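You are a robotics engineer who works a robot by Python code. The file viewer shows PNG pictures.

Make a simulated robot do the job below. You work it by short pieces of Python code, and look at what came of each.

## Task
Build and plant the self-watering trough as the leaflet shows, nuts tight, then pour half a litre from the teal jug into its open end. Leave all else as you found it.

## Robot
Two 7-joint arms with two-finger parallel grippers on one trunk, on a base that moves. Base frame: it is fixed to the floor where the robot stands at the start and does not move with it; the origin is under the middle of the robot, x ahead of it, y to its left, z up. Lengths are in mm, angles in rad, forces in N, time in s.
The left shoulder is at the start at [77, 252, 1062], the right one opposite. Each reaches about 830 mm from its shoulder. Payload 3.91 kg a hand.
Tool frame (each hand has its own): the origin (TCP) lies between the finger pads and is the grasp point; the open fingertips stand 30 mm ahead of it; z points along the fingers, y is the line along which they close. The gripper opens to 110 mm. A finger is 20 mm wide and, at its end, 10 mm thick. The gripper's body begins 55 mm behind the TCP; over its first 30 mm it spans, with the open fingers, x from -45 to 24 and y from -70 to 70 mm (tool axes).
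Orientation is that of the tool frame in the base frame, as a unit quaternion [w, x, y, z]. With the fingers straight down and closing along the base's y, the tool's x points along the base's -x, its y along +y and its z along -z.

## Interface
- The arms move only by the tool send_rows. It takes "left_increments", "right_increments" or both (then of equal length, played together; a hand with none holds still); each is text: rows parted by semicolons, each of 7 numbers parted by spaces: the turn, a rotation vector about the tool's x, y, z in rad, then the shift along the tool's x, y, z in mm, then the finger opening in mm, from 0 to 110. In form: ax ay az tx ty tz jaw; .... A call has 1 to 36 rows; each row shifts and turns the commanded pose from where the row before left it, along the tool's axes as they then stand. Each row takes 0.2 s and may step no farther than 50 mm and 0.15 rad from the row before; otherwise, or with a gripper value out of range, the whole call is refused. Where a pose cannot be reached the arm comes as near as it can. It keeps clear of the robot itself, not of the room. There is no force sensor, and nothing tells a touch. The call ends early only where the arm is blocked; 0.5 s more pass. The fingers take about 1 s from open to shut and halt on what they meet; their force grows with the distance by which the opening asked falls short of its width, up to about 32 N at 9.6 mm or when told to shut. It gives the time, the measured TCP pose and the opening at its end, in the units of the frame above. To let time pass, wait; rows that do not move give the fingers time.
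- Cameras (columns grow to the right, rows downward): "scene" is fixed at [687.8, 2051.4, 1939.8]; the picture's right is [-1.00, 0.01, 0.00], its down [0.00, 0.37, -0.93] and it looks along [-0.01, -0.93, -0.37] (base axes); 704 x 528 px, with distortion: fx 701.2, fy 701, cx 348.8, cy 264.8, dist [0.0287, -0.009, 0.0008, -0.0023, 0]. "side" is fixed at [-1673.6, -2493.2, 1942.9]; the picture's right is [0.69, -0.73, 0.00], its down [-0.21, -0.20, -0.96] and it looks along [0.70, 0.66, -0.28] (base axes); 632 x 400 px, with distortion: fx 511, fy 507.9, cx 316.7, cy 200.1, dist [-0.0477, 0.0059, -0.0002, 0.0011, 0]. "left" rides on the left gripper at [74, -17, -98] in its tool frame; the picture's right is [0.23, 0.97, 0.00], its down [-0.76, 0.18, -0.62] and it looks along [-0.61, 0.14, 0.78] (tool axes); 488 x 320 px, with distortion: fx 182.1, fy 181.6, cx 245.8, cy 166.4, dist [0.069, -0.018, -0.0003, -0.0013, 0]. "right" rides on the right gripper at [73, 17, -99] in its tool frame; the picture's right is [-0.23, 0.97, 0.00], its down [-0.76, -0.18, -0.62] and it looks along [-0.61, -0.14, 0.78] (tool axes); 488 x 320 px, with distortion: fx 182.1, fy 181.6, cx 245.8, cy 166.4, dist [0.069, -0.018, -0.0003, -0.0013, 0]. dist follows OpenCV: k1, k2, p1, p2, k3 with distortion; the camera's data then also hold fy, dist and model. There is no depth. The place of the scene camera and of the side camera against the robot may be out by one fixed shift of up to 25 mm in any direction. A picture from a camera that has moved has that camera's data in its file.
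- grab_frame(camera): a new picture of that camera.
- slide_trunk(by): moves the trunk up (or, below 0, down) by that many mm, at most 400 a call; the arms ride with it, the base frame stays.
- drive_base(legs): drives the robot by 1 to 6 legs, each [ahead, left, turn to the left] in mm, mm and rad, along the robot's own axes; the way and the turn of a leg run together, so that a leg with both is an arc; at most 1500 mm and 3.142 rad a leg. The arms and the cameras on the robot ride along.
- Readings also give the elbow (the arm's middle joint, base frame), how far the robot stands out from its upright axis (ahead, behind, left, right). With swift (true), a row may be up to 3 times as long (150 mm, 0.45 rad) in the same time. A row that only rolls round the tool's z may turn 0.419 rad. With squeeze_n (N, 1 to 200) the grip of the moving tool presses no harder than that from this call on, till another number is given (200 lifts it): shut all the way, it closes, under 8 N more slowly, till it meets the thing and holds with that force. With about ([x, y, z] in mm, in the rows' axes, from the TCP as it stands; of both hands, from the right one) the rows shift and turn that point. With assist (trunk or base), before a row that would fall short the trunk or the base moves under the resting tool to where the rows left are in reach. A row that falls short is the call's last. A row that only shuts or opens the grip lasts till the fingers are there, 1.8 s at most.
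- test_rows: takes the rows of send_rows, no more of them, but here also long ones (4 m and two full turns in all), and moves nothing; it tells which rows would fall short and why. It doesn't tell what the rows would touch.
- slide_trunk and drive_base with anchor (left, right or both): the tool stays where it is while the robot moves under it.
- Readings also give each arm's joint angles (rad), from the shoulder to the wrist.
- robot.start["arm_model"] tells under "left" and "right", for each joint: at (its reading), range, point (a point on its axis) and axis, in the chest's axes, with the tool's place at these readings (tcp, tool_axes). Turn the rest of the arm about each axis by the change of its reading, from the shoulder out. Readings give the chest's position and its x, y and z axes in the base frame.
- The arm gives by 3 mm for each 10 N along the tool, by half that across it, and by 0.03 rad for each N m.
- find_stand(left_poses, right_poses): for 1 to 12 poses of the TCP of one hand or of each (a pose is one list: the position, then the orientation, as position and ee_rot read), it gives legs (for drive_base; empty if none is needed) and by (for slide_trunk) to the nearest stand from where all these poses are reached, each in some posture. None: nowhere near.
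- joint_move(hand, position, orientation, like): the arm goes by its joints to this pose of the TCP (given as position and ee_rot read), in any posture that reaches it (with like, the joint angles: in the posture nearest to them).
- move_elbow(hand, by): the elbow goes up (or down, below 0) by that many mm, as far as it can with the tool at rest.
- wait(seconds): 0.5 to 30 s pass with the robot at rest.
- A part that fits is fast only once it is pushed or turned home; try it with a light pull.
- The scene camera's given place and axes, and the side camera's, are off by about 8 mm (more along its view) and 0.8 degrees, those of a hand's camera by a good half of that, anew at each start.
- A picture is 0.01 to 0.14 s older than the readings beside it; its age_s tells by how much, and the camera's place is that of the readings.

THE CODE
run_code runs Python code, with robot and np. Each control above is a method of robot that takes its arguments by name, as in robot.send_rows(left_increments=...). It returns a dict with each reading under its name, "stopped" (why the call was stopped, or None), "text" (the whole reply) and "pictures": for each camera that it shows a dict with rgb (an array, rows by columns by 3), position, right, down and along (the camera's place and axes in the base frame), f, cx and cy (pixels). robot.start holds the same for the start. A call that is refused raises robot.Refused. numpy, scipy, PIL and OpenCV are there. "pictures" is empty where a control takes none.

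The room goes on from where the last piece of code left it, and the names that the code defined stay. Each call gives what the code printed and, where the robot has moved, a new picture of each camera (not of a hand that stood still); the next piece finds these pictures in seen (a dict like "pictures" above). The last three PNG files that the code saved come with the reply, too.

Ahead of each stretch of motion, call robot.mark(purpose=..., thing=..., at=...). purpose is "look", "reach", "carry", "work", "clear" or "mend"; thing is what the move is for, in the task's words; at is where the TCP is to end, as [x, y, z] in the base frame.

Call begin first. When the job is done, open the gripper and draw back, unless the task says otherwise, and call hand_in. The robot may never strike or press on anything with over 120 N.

Request:
begin()

```text
The code runs in /workdir/runs/start0.
time_s: 0.0
left_position: [398.8, 167.3, 1128.8]
left_ee_rot: [0.0, -0.001, 1.0, -0.001]
left_opening: 110.1
left_joint angles: [2.611, 0.682, -1.328, 1.908, 2.133, -1.925, 1.377]
left_elbow: [318.7, 439.4, 1193.3]
right_position: [397.5, -171.2, 1075.2]
right_ee_rot: [0.0, 0.0, 1.0, 0.0]
right_opening: 109.7
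right_joint angles: [2.381, 0.705, -1.185, 2.035, -1.129, 1.953, -1.686]
right_elbow: [333.8, -445.0, 1140.9]
trunk travel left (down, up): [-325.0, 189.0]
robot x, y, heading: [-0.7, -3.0, -0.002]
stands out: [445.0, 311.0, 509.0, 519.0]
chest position: [60.3, -0.6, 1073.9]
chest axes: [[0.8457, 0.0, -0.5337], [0.0, 1.0, 0.0], [0.5337, 0.0, 0.8457]]
at 0 s; pictures: scene, right, left, side
```

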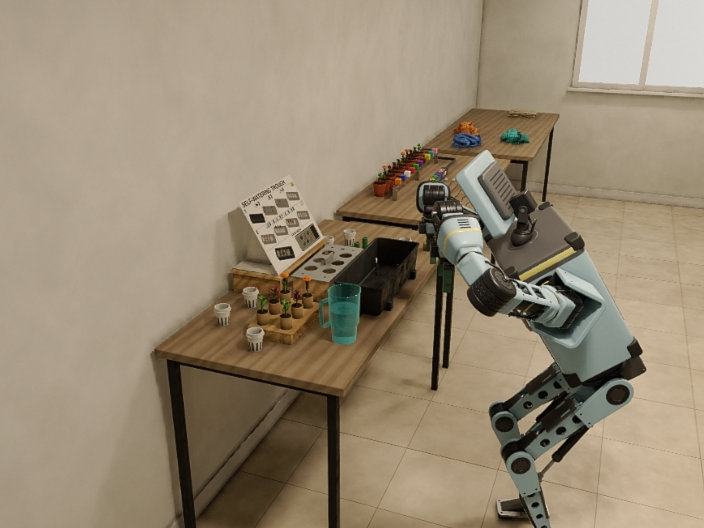

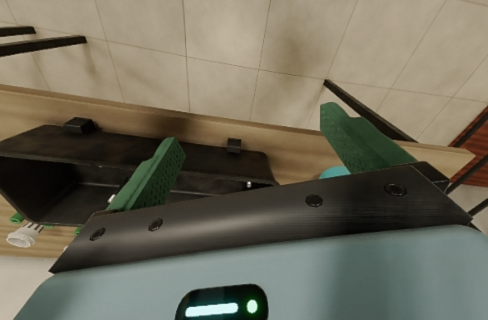

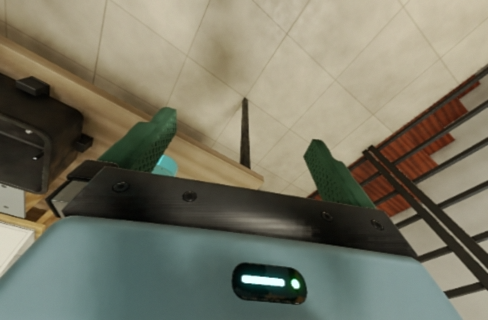

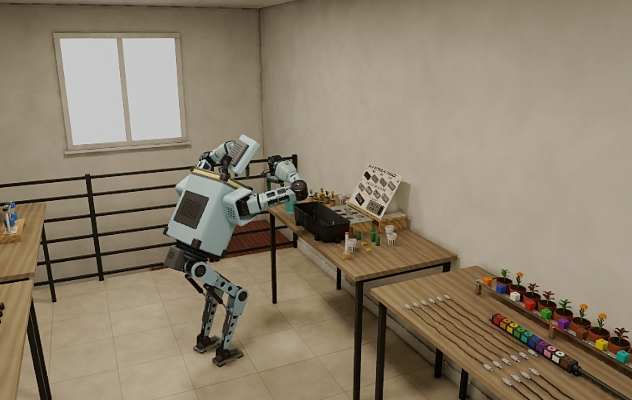

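```python
import numpy as np, cv2
from PIL import Image
print(robot.start.keys())
for k,v in robot.start.items():
    if k not in('pictures',): print(k, v)
for k,v in robot.start['pictures'].items():
    print(k,{a:(b if a!='rgb' else b.shape) for a,b in v.items()})
def crop(p,box,s,name):
    im=Image.fromarray(p['rgb'] if isinstance(p,dict) else p).crop(box); im=im.resize((int(im.width*s),int(im.height*s)),Image.LANCZOS); im.save(name)
P=robot.start['pictures']
crop(P['scene'],(195,160,455,370),5,'a.png')
crop(P['side'],(270,150,430,280),7,'b.png')
crop(P['scene'],(230,165,335,285),9,'c.png')
```

```text
dict_keys(['stopped', 'text', 'time_s', 'left_position', 'left_ee_rot', 'left_opening', 'left_joint angles', 'left_elbow', 'right_position', 'right_ee_rot', 'right_opening', 'right_joint angles', 'right_elbow', 'trunk travel left (down, up)', 'robot x, y, heading', 'stands out', 'chest position', 'chest axes', 'pictures', 'arm_model'])
stopped None
text time_s: 0.0
left_position: [398.8, 167.3, 1128.8]
left_ee_rot: [0.0, -0.001, 1.0, -0.001]
left_opening: 110.1
left_joint angles: [2.611, 0.682, -1.328, 1.908, 2.133, -1.925, 1.377]
left_elbow: [318.7, 439.4, 1193.3]
right_position: [397.5, -171.2, 1075.2]
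right_ee_rot: [0.0, 0.0, 1.0, 0.0]
right_opening: 109.7
right_joint angles: [2.381, 0.705, -1.185, 2.035, -1.129, 1.953, -1.686]
right_elbow: [333.8, -445.0, 1140.9]
trunk travel left (down, up): [-325.0, 189.0]
robot x, y, heading: [-0.7, -3.0, -0.002]
stands out: [445.0, 311.0, 509.0, 519.0]
chest position: [60.3, -0.6, 1073.9]
chest axes: [[0.8457, 0.0, -0.5337], [0.0, 1.0, 0.0], [0.5337, 0.0, 0.8457]]
time_s 0.0
left_position [398.8, 167.3, 1128.8]
left_ee_rot [0.0, -0.001, 1.0, -0.001]
left_opening 110.1
left_joint angles [2.611, 0.682, -1.328, 1.908, 2.133, -1.925, 1.377]
left_elbow [318.7, 439.4, 1193.3]
right_position [397.5, -171.2, 1075.2]
right_ee_rot [0.0, 0.0, 1.0, 0.0]
right_opening 109.7
right_joint angles [2.381, 0.705, -1.185, 2.035, -1.129, 1.953, -1.686]
right_elbow [333.8, -445.0, 1140.9]
trunk travel left (down, up) [-325.0, 189.0]
robot x, y, heading [-0.7, -3.0, -0.002]
stands out [445.0, 311.0, 509.0, 519.0]
chest position [60.3, -0.6, 1073.9]
chest axes [[0.8457, 0.0, -0.5337], [0.0, 1.0, 0.0], [0.5337, 0.0, 0.8457]]
arm_model {'left': {'at': [2.61136, 0.6819, -1.32872, 1.9073, 2.13367, -1.92545, 1.37759], 'range': [[-1.15192, 2.96706], [-0.40143, 2.56563], [-2.56563, 2.56563], [0.03491, 2.51327], [-2.86234, 2.86234], [-2.00713, 2.00713], [-3.00197, 3.00197]], 'point': [[20.0, 182.0, 0.0], [20.0, 252.0, 0.0], [59.2, 314.9, 66.9], [153.8, 439.2, 242.4], [162.7, 359.1, 306.3], [155.9, 167.1, 388.1], [185.2, 167.0, 341.5]], 'axis': [[0.0, -1.0, 0.0], [-0.8627, 0.0, 0.5057], [-0.3926, -0.6303, -0.6697], [0.9139, -0.186, -0.3607], [0.0326, 0.9196, -0.3916], [-0.8298, -0.1935, -0.5234], [-0.5338, 0.0015, 0.8456]], 'slides': [False, False, False, False, False, False, False], 'tcp': [257.3, 166.8, 227.4], 'tool_axes': [[-0.8456, -0.0015, -0.5338], [-0.0005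, 1.0, -0.002], [0.5338, -0.0015, -0.8456]]}, 'right': {'at': [2.3808, 0.70476, -1.18543, 2.03558, -1.1301, 1.95355, -1.68634], 'range': [[-1.15192, 2.96706], [-0.40143, 2.56563], [-2.56563, 2.56563], [0.03491, 2.51327], [-2.86234, 2.86234], [-2.00713, 2.00713], [-3.00197, 3.00197]], 'point': [[20.0, -182.0, 0.0], [20.0, -252.0, 0.0], [72.4, -316.7, 55.1], [199.1, -446.4, 204.4], [204.4, -363.7, 265.2], [181.6, -171.2, 343.2], [211.0, -171.2, 296.6]], 'axis': [[0.0, -1.0, 0.0], [0.7243, 0.0, -0.6895], [0.5252, -0.6479, 0.5517], [-0.8391, -0.2863, 0.4626], [-0.1088, 0.9214, 0.373], [-0.84, 0.1155, -0.5301], [0.5337, 0.0, -0.8457]], 'slides': [False, False, False, False, False, False, False], 'tcp': [283.0, -171.2, 182.5], 'tool_axes': [[-0.8457, 0.0001, -0.5337], [0.0001, 1.0, 0.0001], [0.5337, 0.0, -0.8457]]}}
scene {'position': array([ 687.8, 2051.4, 1939.8]), 'right': array([-1.    ,  0.0089,  0.    ]), 'down': array([ 0.0033,  0.372 , -0.9282]), 'along': array([-0.0082, -0.9282, -0.3721]), 'f': 701.2, 'cx': 348.8, 'cy': 264.8, 'fy': 701.0, 'dist': array([ 0.0287, -0.009 ,  0.0008, -0.0023,  0.    ]), 'model': 'radial', 'age_s': 0.1, 'rgb': (528, 704, 3)}
right {'position': array([ 322.6, -154.2, 1174.7]), 'right': array([ 2.282e-01,  9.736e-01, -8.000e-04]), 'down': array([ 0.7616, -0.178 ,  0.6231]), 'along': array([ 0.6065, -0.1428, -0.7821]), 'f': 182.1, 'cx': 245.8, 'cy': 166.4, 'fy': 181.6, 'dist': array([ 0.069 , -0.018 , -0.0003, -0.0013,  0.    ]), 'model': 'radial', 'age_s': 0.048, 'rgb': (320, 488, 3)}
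left {'position': array([ 325.4,  149.9, 1226.1]), 'right': array([-0.2286,  0.9735, -0.0016]), 'down': array([0.7612, 0.1796, 0.6232]), 'along': array([ 0.607 ,  0.1413, -0.7821]), 'f': 182.1, 'cx': 245.8, 'cy': 166.4, 'fy': 181.6, 'dist': array([ 0.069 , -0.018 , -0.0003, -0.0013,  0.    ]), 'model': 'radial', 'age_s': 0.045, 'rgb': (320, 488, 3)}
side {'position': array([-1673.6, -2493.2,  1942.9]), 'right': array([ 0.6886, -0.7252,  0.    ]), 'down': array([-0.206 , -0.1956, -0.9588]), 'along': array([ 0.6953,  0.6602, -0.2841]), 'f': 511.0, 'cx': 316.7, 'cy': 200.1, 'fy': 507.9, 'dist': array([-0.0477,  0.0059, -0.0002,  0.0011,  0.    ]), 'model': 'radial', 'age_s': 0.057, 'rgb': (400, 632, 3)}
at 0 s; pictures: a.png, b.png, c.png
```

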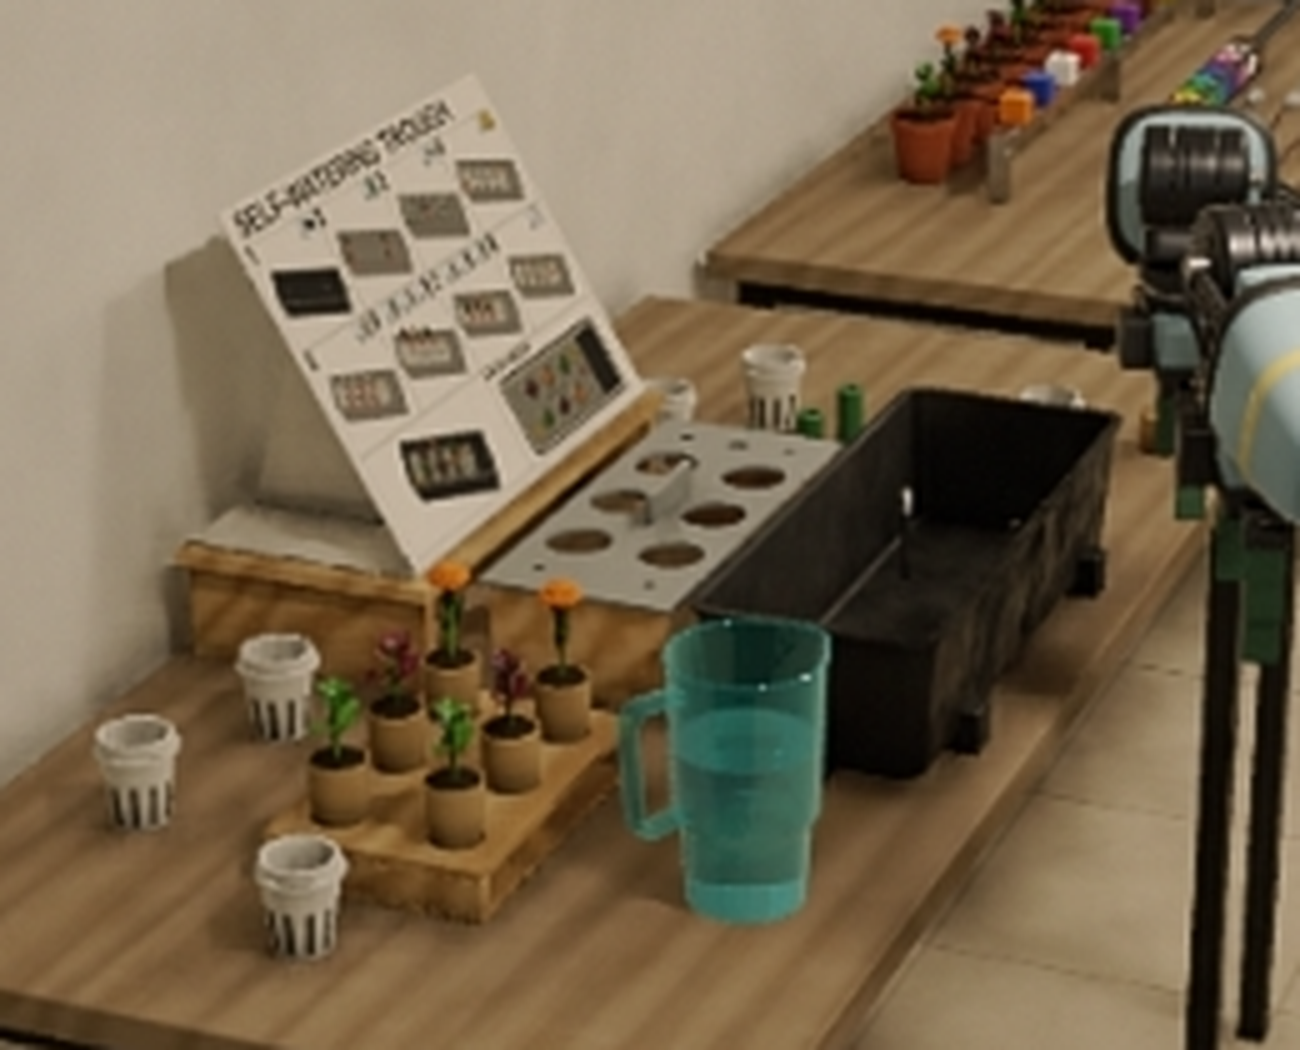

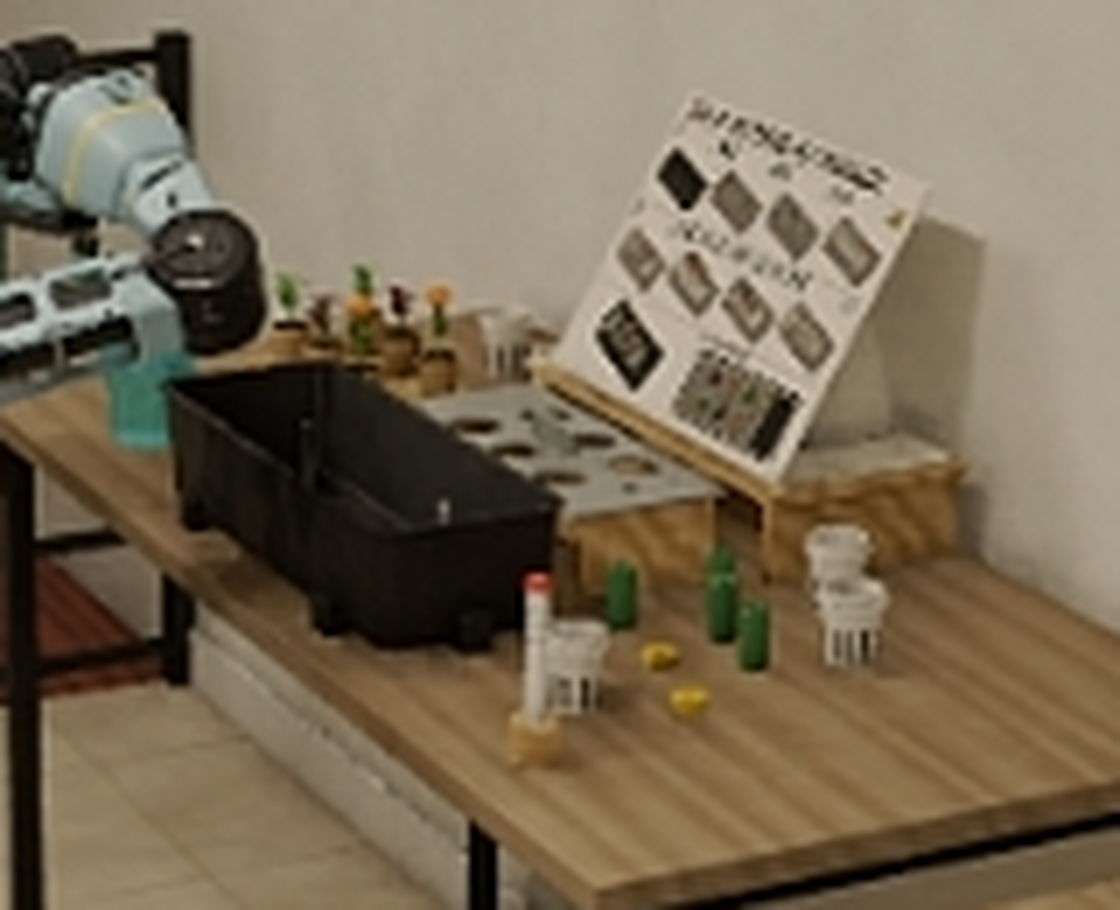

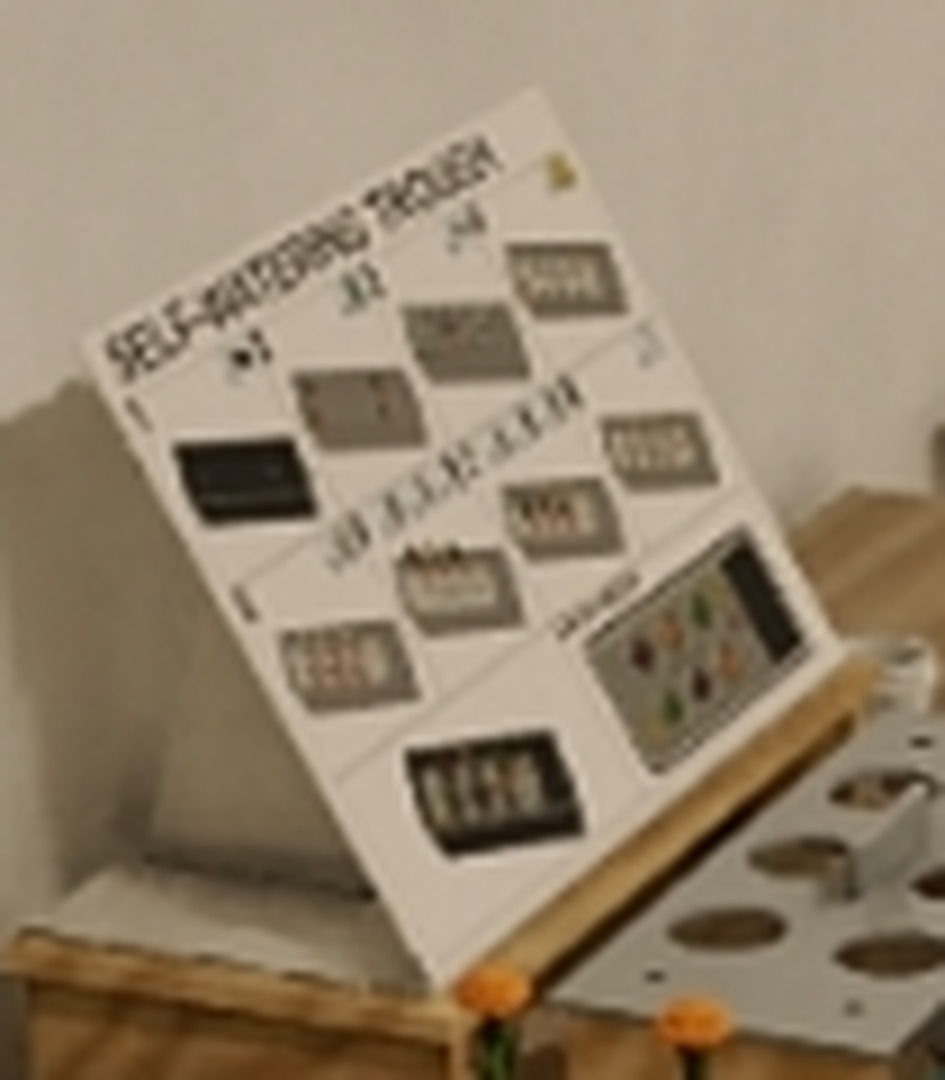

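```python
from scipy.spatial.transform import Rotation as Rot
from scipy.optimize import least_squares
def Kmat(p): return np.array([[p['f'],0,p['cx']],[0,p.get('fy',p['f']),p['cy']],[0,0,1.]])
def Rcam(p):
    M=np.array([p['right'],p['down'],p['along']]).T
    u,s,vt=np.linalg.svd(M); return u@vt
def ray(p,uv):
    n=cv2.undistortPointsIter(np.array([[uv]],float),Kmat(p),np.array(p['dist'],float),None,None,(cv2.TERM_CRITERIA_COUNT|cv2.TERM_CRITERIA_EPS,50,1e-9))[0,0]
    d=Rcam(p)@np.array([n[0],n[1],1.]); return np.array(p['position'],float), d/np.linalg.norm(d)
def proj(p,X):
    X=np.atleast_2d(np.array(X,float)); Xc=(X-p['position'])@Rcam(p)
    x=Xc[:,0]/Xc[:,2]; y=Xc[:,1]/Xc[:,2]; k1,k2,p1,p2,k3=p['dist']; r2=x*x+y*y
    r2c=np.minimum(r2,3.5)
    g=1+k1*r2c+k2*r2c**2+k3*r2c**3
    xd=x*g+2*p1*x*y+p2*(r2+2*x*x); yd=y*g+p1*(r2+2*y*y)+2*p2*x*y
    o=np.c_[p['f']*xd+p['cx'],p.get('fy',p['f'])*yd+p['cy']]
    o[Xc[:,2]<=1]=-1e4
    return o
def onz(p,uv,z):
    o,d=ray(p,uv); return o+d*(z-o[2])/d[2]
def tri(*obs):
    A=np.zeros((3,3));b=np.zeros(3);rs=[]
    for p,uv in obs:
        o,d=ray(p,uv);M=np.eye(3)-np.outer(d,d);A+=M;b+=M@o;rs.append((o,M))
    X=np.linalg.solve(A,b); return X.round(1),[round(float(np.linalg.norm(M@(X-o))),1) for o,M in rs]
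np.set_printoptions(suppress=True,precision=2,linewidth=160)
S0=P['scene'];D0=P['side']
A=lambda u,v:(195+u/5-.5,160+v/5-.5)
B=lambda u,v:(270+u/7-.5,150+v/7-.5)
pairs={'leaf TL':(A(220,215),B(694,92)),'leaf TR':(A(472,73),B(930,182)),'leaf BL':(A(418,575),B(548,362)),'leaf BR':(A(645,388),B(778,482)),
'trough far right':(A(912,390),B(558,500)),'trough near right':(A(1118,412),B(395,530)),'trough near left':(A(935,642),B(162,382)),
'table near right':((228+195,160+345/5),B(597,893)),
'cup R1':(A(773,355),B(853,590)),'cupR2':(A(668,388),B(838,537)),'cupR3':(A(1050,395),B(577,630)),'sp':(A(850,387),B(753,605)),'stud':(A(907,490),B(443,500)),'plate far right':(A(672,420),B(722,493))}
for k,(a,b) in pairs.items(): print(k,tri((S0,a),(D0,b)))
# average frames for a cleaner picture
def avg(cam,n=8):
    fr=[robot.grab_frame(camera=cam)['pictures'][cam] for i in range(n)]
    p=dict(fr[-1]); p['rgb']=np.mean([f['rgb'].astype(float) for f in fr],0).round().astype(np.uint8); return p
S1=avg('scene');D1=avg('side')
print(np.abs(S1['rgb'].astype(int)-S0['rgb']).mean())
def rect(p,corners,W,H,name=None):
    c=np.array(corners,float); u,v=np.meshgrid(np.linspace(0,1,W),np.linspace(0,1,H))
    X=c[0]+u[...,None]*(c[1]-c[0])+v[...,None]*(c[2]-c[0])
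    m=proj(p,X.reshape(-1,3)).reshape(H,W,2).astype(np.float32)
    im=cv2.remap(p['rgb'],m[...,0],m[...,1],cv2.INTER_CUBIC)
    if name: Image.fromarray(im).save(name)
    return im
Hm=cv2.getPerspectiveTransform(np.float32([A(220,215),A(472,73),A(645,388),A(418,575)]),np.float32([[0,0],[1100,0],[1100,900],[0,900]]))
Image.fromarray(cv2.warpPerspective(S1['rgb'],Hm,(1100,900),flags=cv2.INTER_CUBIC)).save('a.png')
```

```text
leaf TL (array([1062.3, -389.6, 1200.3]), [5.2, 5.2])
leaf TR (array([ 906.5, -774.1, 1203.7]), [7.6, 7.6])
leaf BL (array([ 922.5, -329. ,  941.7]), [7.2, 7.2])
leaf BR (array([ 765.7, -725.5,  946.1]), [7.0, 7.0])
trough far right (array([ 544.4, -658.7,  967.9]), [6.7, 6.7])
trough near right (array([ 382.1, -616.4,  967.9]), [1.9, 1.9])
trough near left (array([ 553.4, -162.8,  963.6]), [2.8, 2.8])
table near right (array([ 274.3, -980.9,  846.1]), [67.6, 67.6])
cup R1 (array([ 655.4, -888. ,  917.1]), [9.2, 9.2])
cupR2 (array([ 748.2, -804.2,  918.1]), [7.0, 7.0])
cupR3 (array([ 418.7, -785.8,  917.8]), [6.8, 6.8])
sp (array([ 589. , -834.5,  907. ]), [8.1, 8.1])
stud (array([ 553.8, -520.8,  933.3]), [7.1, 7.1])
plate far right (array([ 742. , -683.1,  932.3]), [7.7, 7.7])
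0.62330513946281
at 0 s; pictures: a.png
```

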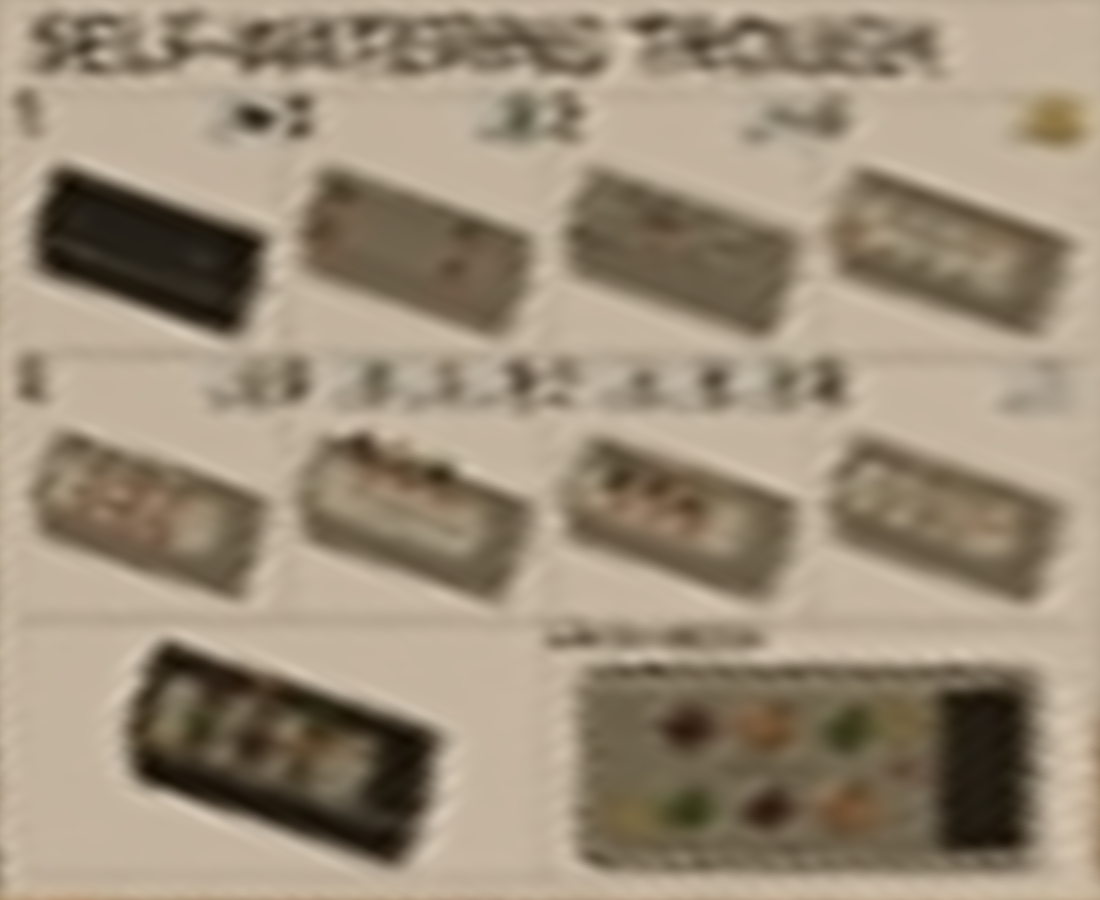

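```python
print(tri((S0,(559.5,114)),(D0,(280,170))))
zt=848
for n,uv in {'scene nearleft':(345,392),'scene farleft':(155,349),'far right':(325,219.5),'edge':A(1205,535)}.items(): print(n,onz(S0,uv,zt))
for n,uv in {'near right':B(597,893),'far right':(457,258),'near left':(269,207)}.items(): print(n,onz(D0,uv,zt))
print('cup bases',tri((S0,A(773,430)),(D0,B(853,662))))
th=-0.385
def TF(th): return np.array([[np.cos(th),-np.sin(th),0],[np.sin(th),np.cos(th),0],[0,0,1]])
def topview(p,z,xr=(400,1300),yr=(800,-900),s=0.8,name=None,th=th):
    T=TF(th); c=[T@[xr[1],yr[0],z],T@[xr[1],yr[1],z],T@[xr[0],yr[0],z]]
    W=int(abs(yr[0]-yr[1])*s);H=int((xr[1]-xr[0])*s); im=rect(p,c,W,H).copy()
    for x in range(int(np.ceil(xr[0]/100)*100),xr[1],100):
        v=int((xr[1]-x)*s); cv2.line(im,(0,v),(15,v),(255,255,0),1); cv2.putText(im,str(x),(16,v+4),0,.4,(255,255,0))
        for y in range(int(np.ceil(yr[1]/100)*100),yr[0],100):
            cv2.circle(im,(int((yr[0]-y)*s),v),1,(255,0,0),-1)
    for y in range(int(np.ceil(yr[1]/100)*100),yr[0],100):
        u=int((yr[0]-y)*s); cv2.line(im,(u,0),(u,15),(255,255,0),1); cv2.putText(im,str(y),(u-12,28),0,.4,(255,255,0))
    if name: Image.fromarray(im).save(name)
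    return im
topview(S1,zt,name='a.png');topview(D1,zt,name='b.png')
```

```text
(array([-213.8, -885.3, 1437. ]), [1.9, 1.9])
scene nearleft [683.16 311.78 848.  ]
scene farleft [1291.84   48.5   848.  ]
far right [  776.93 -1280.94   848.  ]
edge [ 303.01 -650.22  848.  ]
near right [  149.79 -1024.02   848.  ]
far right [  721.36 -1275.26   848.  ]
near left [641.24 179.5  848.  ]
cup bases (array([ 657. , -888.2,  849.2]), [5.9, 5.9])
at 0 s; pictures: a.png, b.png
```

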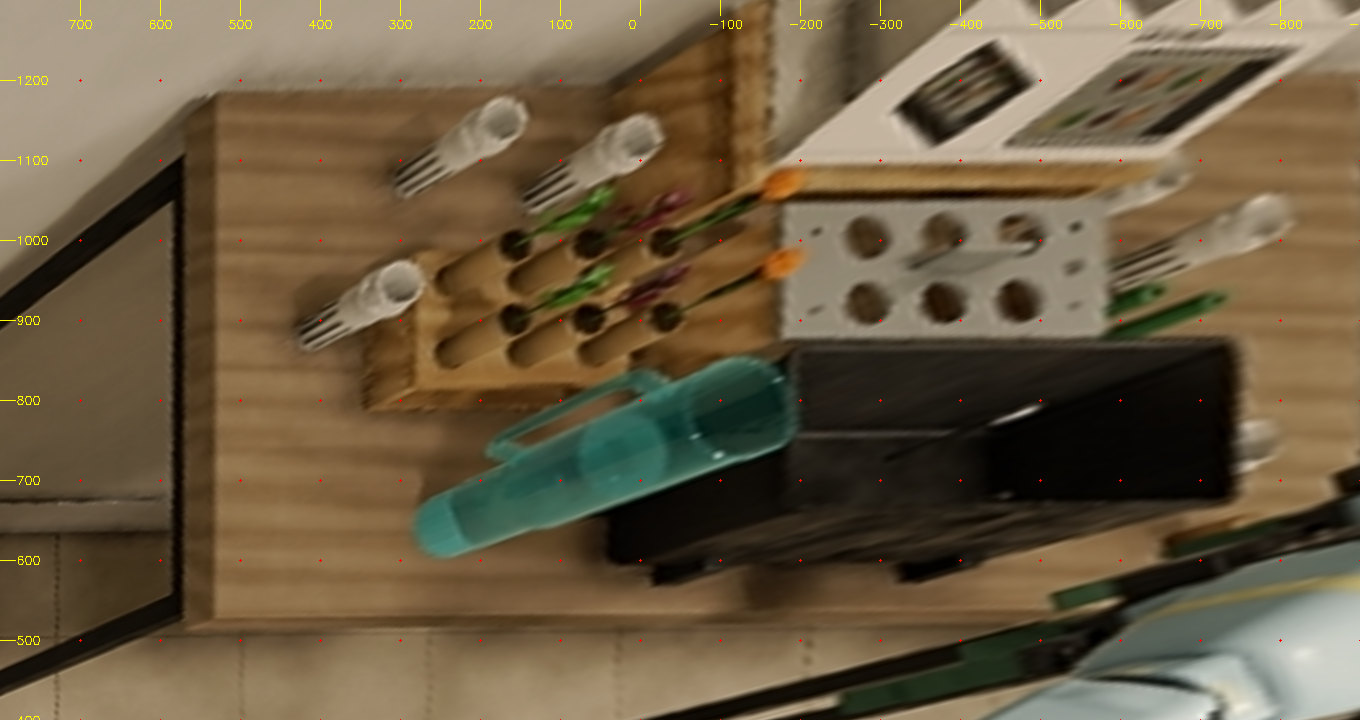

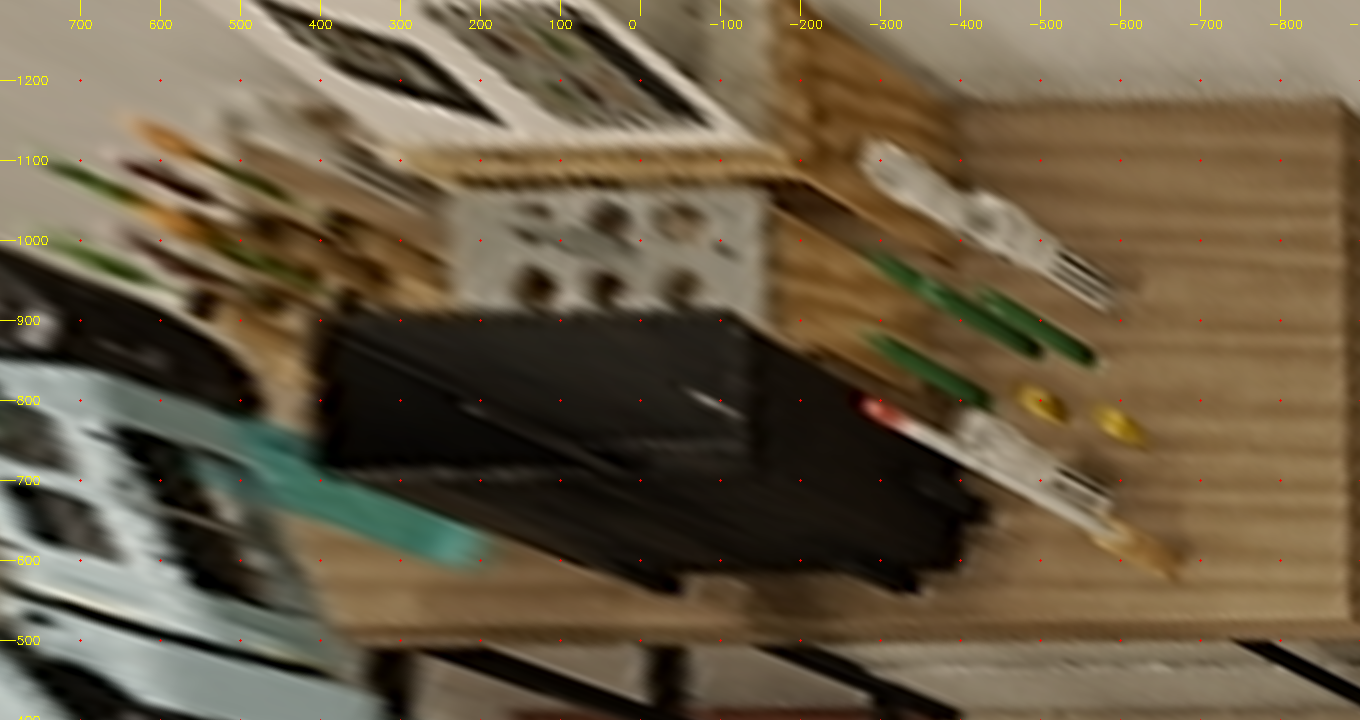

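```python
TH=-0.385; RT=TF(TH)
def t2b(p): return RT@np.array(p,float)
def b2t(p): return np.array(p,float)@RT
def q2R(q): return Rot.from_quat([q[1],q[2],q[3],q[0]]).as_matrix()
def R2q(R):
    q=Rot.from_matrix(R).as_quat(); return [float(q[3]),float(q[0]),float(q[1]),float(q[2])]
AM=robot.start['arm_model']
def fk(h,q,full=False):
    m=AM[h]; R=np.eye(3); t=np.zeros(3); pts=[];axs=[]
    for i in range(7):
        a=np.array(m['axis'][i]);a=a/np.linalg.norm(a);p=np.array(m['point'][i])
        pts.append(R@p+t);axs.append(R@a)
        Ri=Rot.from_rotvec(a*(q[i]-m['at'][i])).as_matrix()
        t=R@(p-Ri@p)+t; R=R@Ri
    pos=R@np.array(m['tcp'])+t; Ro=R@np.array(m['tool_axes']).T
    return (pos,Ro,np.array(pts),np.array(axs)) if full else (pos,Ro)
for h in('left','right'):
    p,R,pts,axs=fk(h,robot.start[h+'_joint angles'],True)
    C=np.array(robot.start['chest axes']).T
    print(C@p+robot.start['chest position'],(C@R).round(2)); print(np.linalg.norm(pts[3]-pts[1]),np.linalg.norm(pts[5]-pts[3]),np.linalg.norm(p-pts[5]))
# profile on plane y=100
im=rect(S1,[[600,100,1600],[-500,100,1600],[600,100,0]],770,1120).copy()
for x in range(-500,601,100):
    cv2.line(im,(int((600-x)*.7),0),(int((600-x)*.7),1120),(255,255,0),1);cv2.putText(im,str(x),(int((600-x)*.7)+2,12),0,.4,(255,0,0))
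for z in range(0,1600,100):
    cv2.line(im,(0,int((1600-z)*.7)),(770,int((1600-z)*.7)),(255,255,0),1);cv2.putText(im,str(z),(2,int((1600-z)*.7)-2),0,.4,(255,0,0))
Image.fromarray(im).save('a.png')
def Rdown(yaw=0,pitch=0,roll=0):
    # table frame: fingers down, closing along y; yaw about z; pitch>0 tips fingers toward +x (of yawed frame); roll>0 tips fingers toward +y
    R0=np.array([[-1,0,0],[0,1,0],[0,0,-1.]])
    return Rot.from_euler('z',yaw).as_matrix()@Rot.from_euler('y',-pitch).as_matrix()@Rot.from_euler('x',roll).as_matrix()@R0
def poseB(p,R): return [float(x) for x in t2b(p)]+R2q(RT@R)
r=robot.find_stand(left_poses=[poseB([875,400,910],Rdown()),poseB([1065,280,910],Rdown()),poseB([670,-50,1000],Rdown())],right_poses=[poseB([997,-465,910],Rdown()),poseB([620,20,950],Rdown()),poseB([600,-650,950],Rdown())])
print(r)
```

```text
[ 399.23  166.1  1128.87] [[-1. -0.  0.]
 [-0.  1. -0.]
 [-0. -0. -1.]]
334.2215436422256 308.6605087604789 190.0172097494679
[ 396.98 -171.74 1077.45] [[-1.  0. -0.]
 [ 0.  1.  0.]
 [ 0.  0. -1.]]
334.1369945072427 308.71789072248015 190.0169729261046
{'stopped': None, 'text': 'legs: None\nby: None', 'legs': None, 'by': None, 'pictures': {}}
at 0 s; pictures: scene, side, a.png
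```

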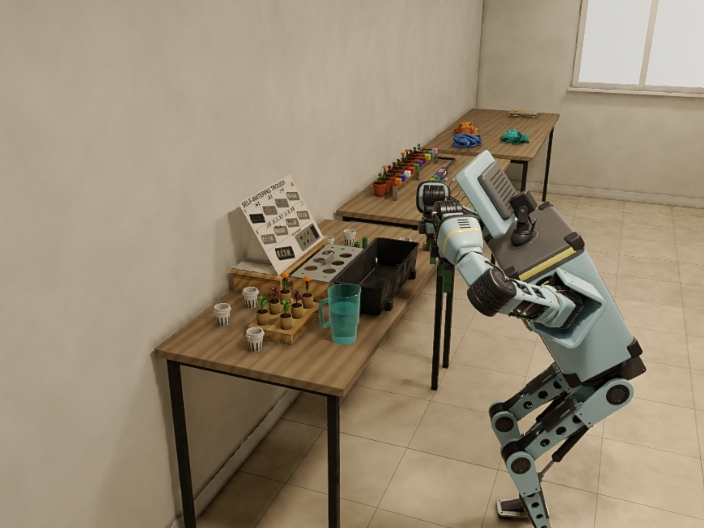

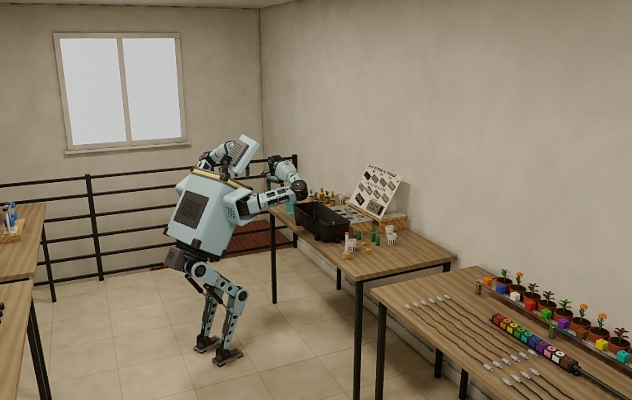

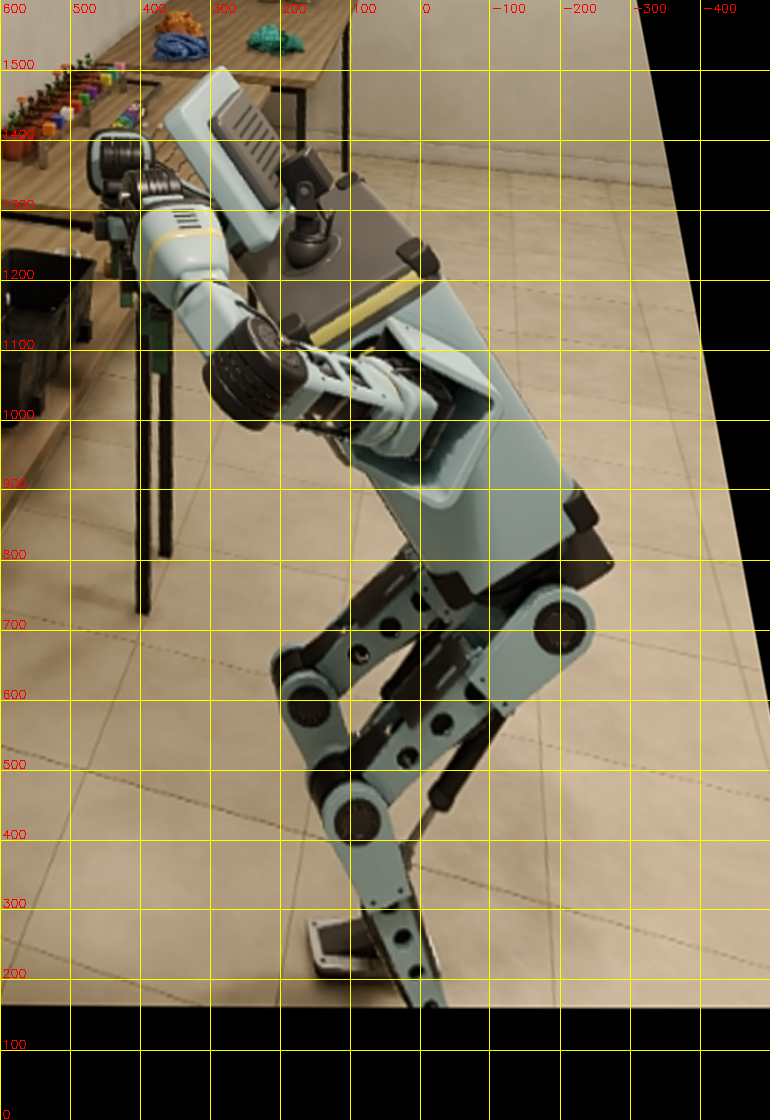

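```python
ST=dict(robot.start); LOG=[]
def upd(r):
    for k,v in r.items():
        if k not in('pictures','text'): ST[k]=v
    if r.get('stopped'): print('STOPPED:',r['stopped'])
    return r
def cur(h): return b2t(ST[h+'_position']), RT.T@q2R(ST[h+'_ee_rot'])
def show():
    for h in('left','right'):
        p,R=cur(h); print(h,p.round(1),'z',R[:,2].round(3),'y',R[:,1].round(3),'jaw',ST[h+'_opening'],'q',ST[h+'_joint angles'],'elb',b2t(ST[h+'_elbow']).round())
    x,y,a=ST['robot x, y, heading']; print('base',b2t([x,y,0]).round(1),round(a-TH,3),'chest',b2t(ST['chest position']).round(),'t',ST['time_s'])
def toT(p):
    p=dict(p)
    for k in('position','right','down','along'): p[k]=b2t(p[k])
    return p
PICS=[]
def snap(cam,n=1):
    fr=[robot.grab_frame(camera=cam) for i in range(n)]
    p=toT(fr[-1]['pictures'][cam]); p['cam']=cam
    if n>1: p['rgb']=np.mean([f['pictures'][cam]['rgb'].astype(float) for f in fr],0).round().astype(np.uint8)
    if cam in('left','right'): p['tcp']=cur(cam); p['jaw']=ST[cam+'_opening']
    p['id']=len(PICS); PICS.append(p); return p
def leg_to(xT,yT,hd=0):
    x,y,a=ST['robot x, y, heading']; d=t2b([xT,yT,0])[:2]-[x,y]; d=TF(-a)[:2,:2]@d; w=TH+hd-a
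    V=np.eye(2) if abs(w)<1e-4 else np.array([[np.sin(w),-(1-np.cos(w))],[1-np.cos(w),np.sin(w)]])/w
    v=np.linalg.solve(V,d); return [float(v[0]),float(v[1]),float(w)]
def mark(purpose,thing,pT): robot.mark(purpose=purpose,thing=thing,at=[float(round(x,1)) for x in t2b(pT)])
L0=snap('left',4);R0=snap('right',4);S1=snap('scene',6);D1=snap('side',6)
print(robot.grab_frame(camera='left').keys())
leg=leg_to(260,-230);print(leg)
mark('reach','trough',[658,-400,1075])
r=upd(robot.drive_base(legs=[leg]));show()
L1=snap('left',4);R1=snap('right',4)
def big(p,name,s=3,box=None,gam=1.0):
    im=p['rgb'] if isinstance(p,dict) else p
    if gam!=1: im=(255*(im/255.)**gam).astype(np.uint8)
    box=box or (0,0,im.shape[1],im.shape[0])
    im=Image.fromarray(im).crop(box); im=np.array(im.resize((int(im.width*s),int(im.height*s)),Image.BICUBIC))
    st=20 if s<5 else 10
    for u in range(int(np.ceil(box[0]/st)*st),box[2],st):
        x=int((u+.5-box[0])*s); cv2.line(im,(x,0),(x,6),(255,255,0),1); cv2.putText(im,str(u),(x-10,17),0,.35,(255,255,0))
    for v in range(int(np.ceil(box[1]/st)*st),box[3],st):
        y=int((v+.5-box[1])*s); cv2.line(im,(0,y),(6,y),(255,255,0),1); cv2.putText(im,str(v),(8,y+4),0,.35,(255,255,0))
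    if name: Image.fromarray(im).save(name)
    return im
big(L1,'a.png',gam=.7);big(R1,'b.png',gam=.7)
```

```text
dict_keys(['stopped', 'text', 'taken', 'pictures'])
[212.87966817106, -273.8740476117575, -0.383]
left [ 656.5  -55.8 1127.3] z [-0. -0. -1.] y [-0.01  1.   -0.  ] jaw 110.1 q [2.611, 0.682, -1.328, 1.908, 2.135, -1.925, 1.377] elb [ 577.  215. 1192.]
right [ 656.1 -392.1 1076.7] z [-0. -0. -1.] y [-0.01  1.   -0.  ] jaw 109.7 q [2.381, 0.705, -1.185, 2.035, -1.129, 1.953, -1.686] elb [ 600. -670. 1139.]
base [ 261.7 -225.9    0. ] 0.004 chest [ 318. -224. 1072.] t 3.1
at 3 s; pictures: scene, right, left, side, a.png, b.png
```

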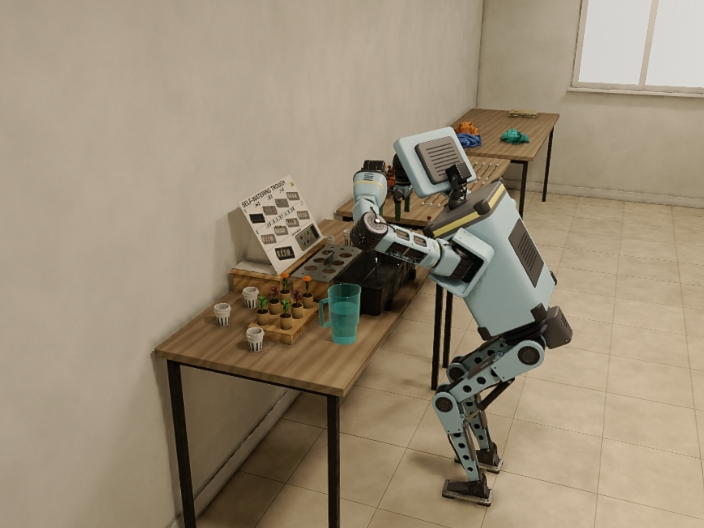

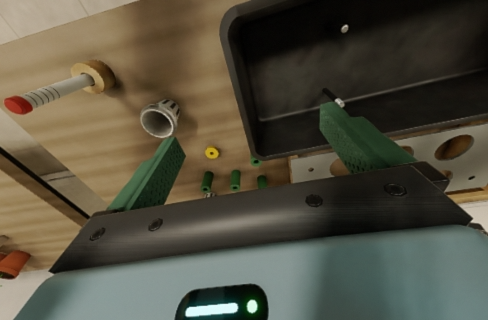

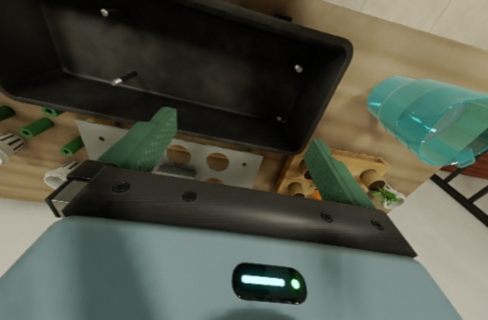

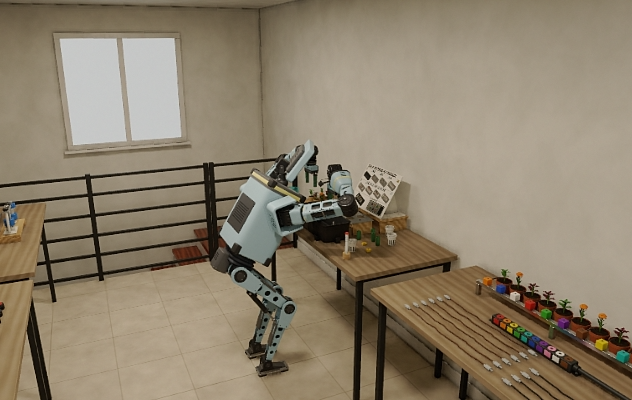

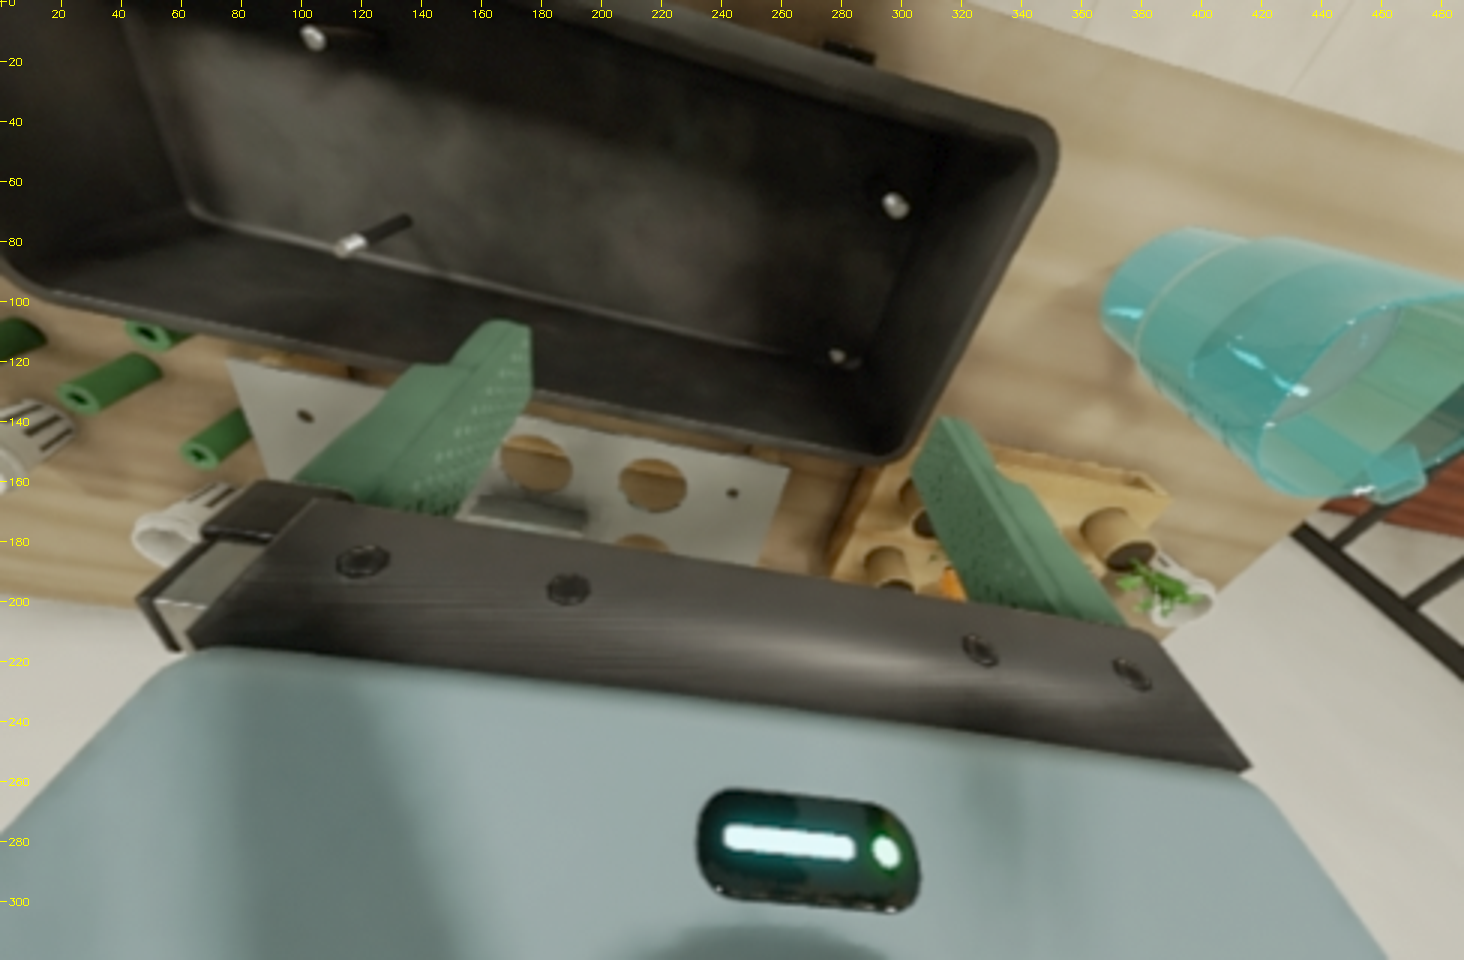

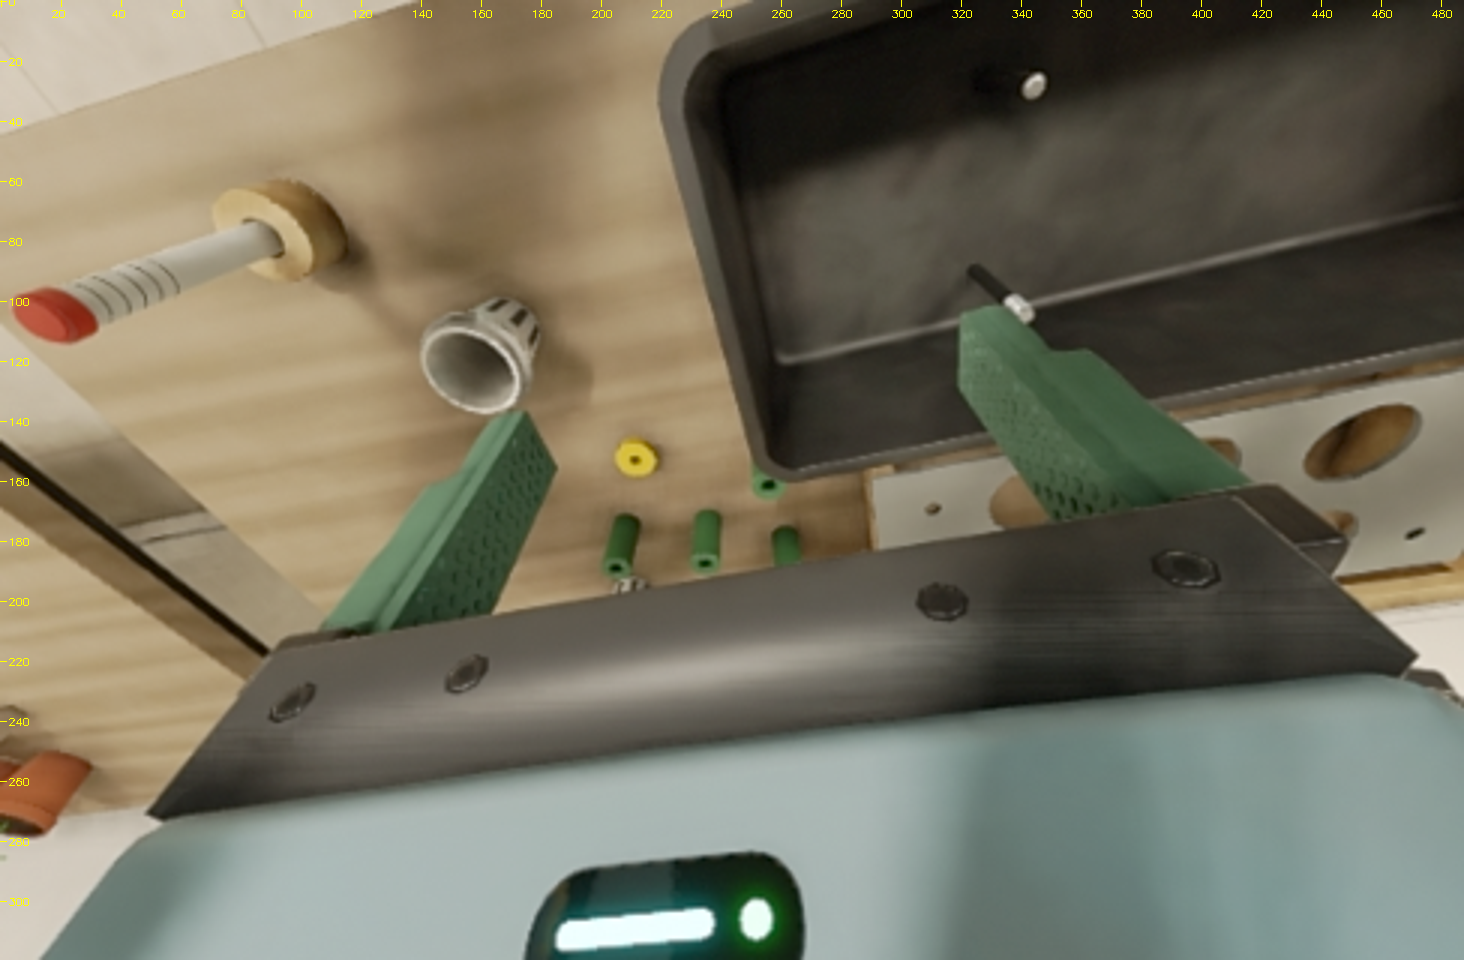

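```python
from scipy.spatial.transform import Slerp
JAW={'left':110.,'right':110.}
def W(p,R=None,jaw=None,v=45,b=0,w=.14): return dict(p=np.array(p,float),R=R,jaw=jaw,v=v,b=b,w=w)
def plan(h,wps,start=None):
    p0,R0=start or cur(h); N=[dict(p=p0,R=R0,jaw=JAW[h],b=0)]
    for w in wps:
        w=dict(w)
        if w['R'] is None: w['R']=N[-1]['R']
        if w['jaw'] is None: w['jaw']=N[-1]['jaw']
        N.append(w)
    def seg(i,s):
        a,b=N[i],N[i+1]; rv=Rot.from_matrix(a['R'].T@b['R']).as_rotvec()
        return a['p']+(b['p']-a['p'])*s, a['R']@Rot.from_rotvec(rv*s).as_matrix(), a['jaw']+(b['jaw']-a['jaw'])*s
    L=[np.linalg.norm(N[i+1]['p']-N[i]['p'])+1e-9 for i in range(len(N)-1)]
    bl=[0]+[min(N[i]['b'],L[i-1]*.5,L[i]*.5) for i in range(1,len(N)-1)]+[0]
    runs=[[]]
    for i in range(len(N)-1):
        for s in np.linspace(0,1,101):
            p,R,j=seg(i,s); d=s*L[i]
            for k,dd in((i,d),(i+1,d-L[i])):
                if bl[k]>0 and abs(dd)<bl[k]:
                    u0=(N[k]['p']-N[k-1]['p'])/L[k-1];u1=(N[k+1]['p']-N[k]['p'])/L[k]; t=(dd/bl[k]+1)/2
                    p=N[k]['p']-(1-t)**2*u0*bl[k]+t*t*u1*bl[k]
            runs[-1].append((p,R,j,N[i+1]['v'],N[i+1]['w']))
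        if bl[i+1]==0: runs.append([])
    out=[]
    for D in runs:
        if not D: continue
        c=[0]
        for a,b in zip(D[:-1],D[1:]):
            c.append(c[-1]+max(np.linalg.norm(b[0]-a[0])/b[3],Rot.from_matrix(a[1].T@b[1]).magnitude()/b[4],1e-7))
        n=max(1,int(np.ceil(c[-1]-1e-3)))
        for k in range(1,n+1):
            t=c[-1]*k/n; i=min(max(np.searchsorted(c,t),1),len(D)-1); s=np.clip((t-c[i-1])/(c[i]-c[i-1]),0,1); a,b=D[i-1],D[i]
            out.append((a[0]+(b[0]-a[0])*s,a[1]@Rot.from_rotvec(Rot.from_matrix(a[1].T@b[1]).as_rotvec()*s).as_matrix(),a[2]+(b[2]-a[2])*s))
    return out
def rows(h,poses,start=None):
    p,R=start or cur(h); o=[]
    for p1,R1,j in poses:
        o.append(list(Rot.from_matrix(R.T@R1).as_rotvec())+list(R.T@(p1-p))+[float(np.clip(j,0,110))]); p,R=p1,R1
    return o
def txt(rs): return '; '.join(' '.join(f'{x:.5f}' if i<3 else f'{x:.2f}' for i,x in enumerate(r)) for r in rs)
def prep(left,right):
    rs={}
    if left: rs['left']=rows('left',plan('left',left))
    if right: rs['right']=rows('right',plan('right',right))
    n=max(len(v) for v in rs.values())
    for h,v in rs.items(): v+= [[0]*6+[v[-1][6]]]*(n-len(v))
    return rs,n
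def test(left=None,right=None):
    rs,n=prep(left,right); r=robot.test_rows(**{h+'_increments':txt(v[:36]) for h,v in rs.items()}); print(n,'rows:',r['text']); return r
def go(left=None,right=None,**kw):
    rs,n=prep(left,right)
    for i in range(0,n,36):
        r=upd(robot.send_rows(**{h+'_increments':txt(v[i:i+36]) for h,v in rs.items()},**kw))
        for h,v in rs.items(): JAW[h]=v[min(i+35,n-1)][6]
        if r.get('stopped'): print(r['text']); break
    for h,w in(('left',left),('right',right)):
        if w:
            p,R=cur(h); Rt=[x['R'] for x in w if x['R'] is not None]
            print(h,n,'rows at',p.round(1),'err',(p-w[-1]['p']).round(1),'rot',Rot.from_matrix(R@Rt[-1].T).as_rotvec().round(3)*1000 if Rt else '','jaw',ST[h+'_opening'],'t',ST['time_s'])
    return r
def grip(h,j,**kw):
    r=upd(robot.send_rows(**{h+'_increments':txt([[0]*6+[j]])},**kw)); JAW[h]=j; print(h,'jaw',ST[h+'_opening'],cur(h)[0].round(1)); return r
wl=[W([880,-150,1185],Rdown(0,.72))]
test(left=wl)
```

```text
6 rows: every row is in reach
at 3 s; pictures: scene, side
```

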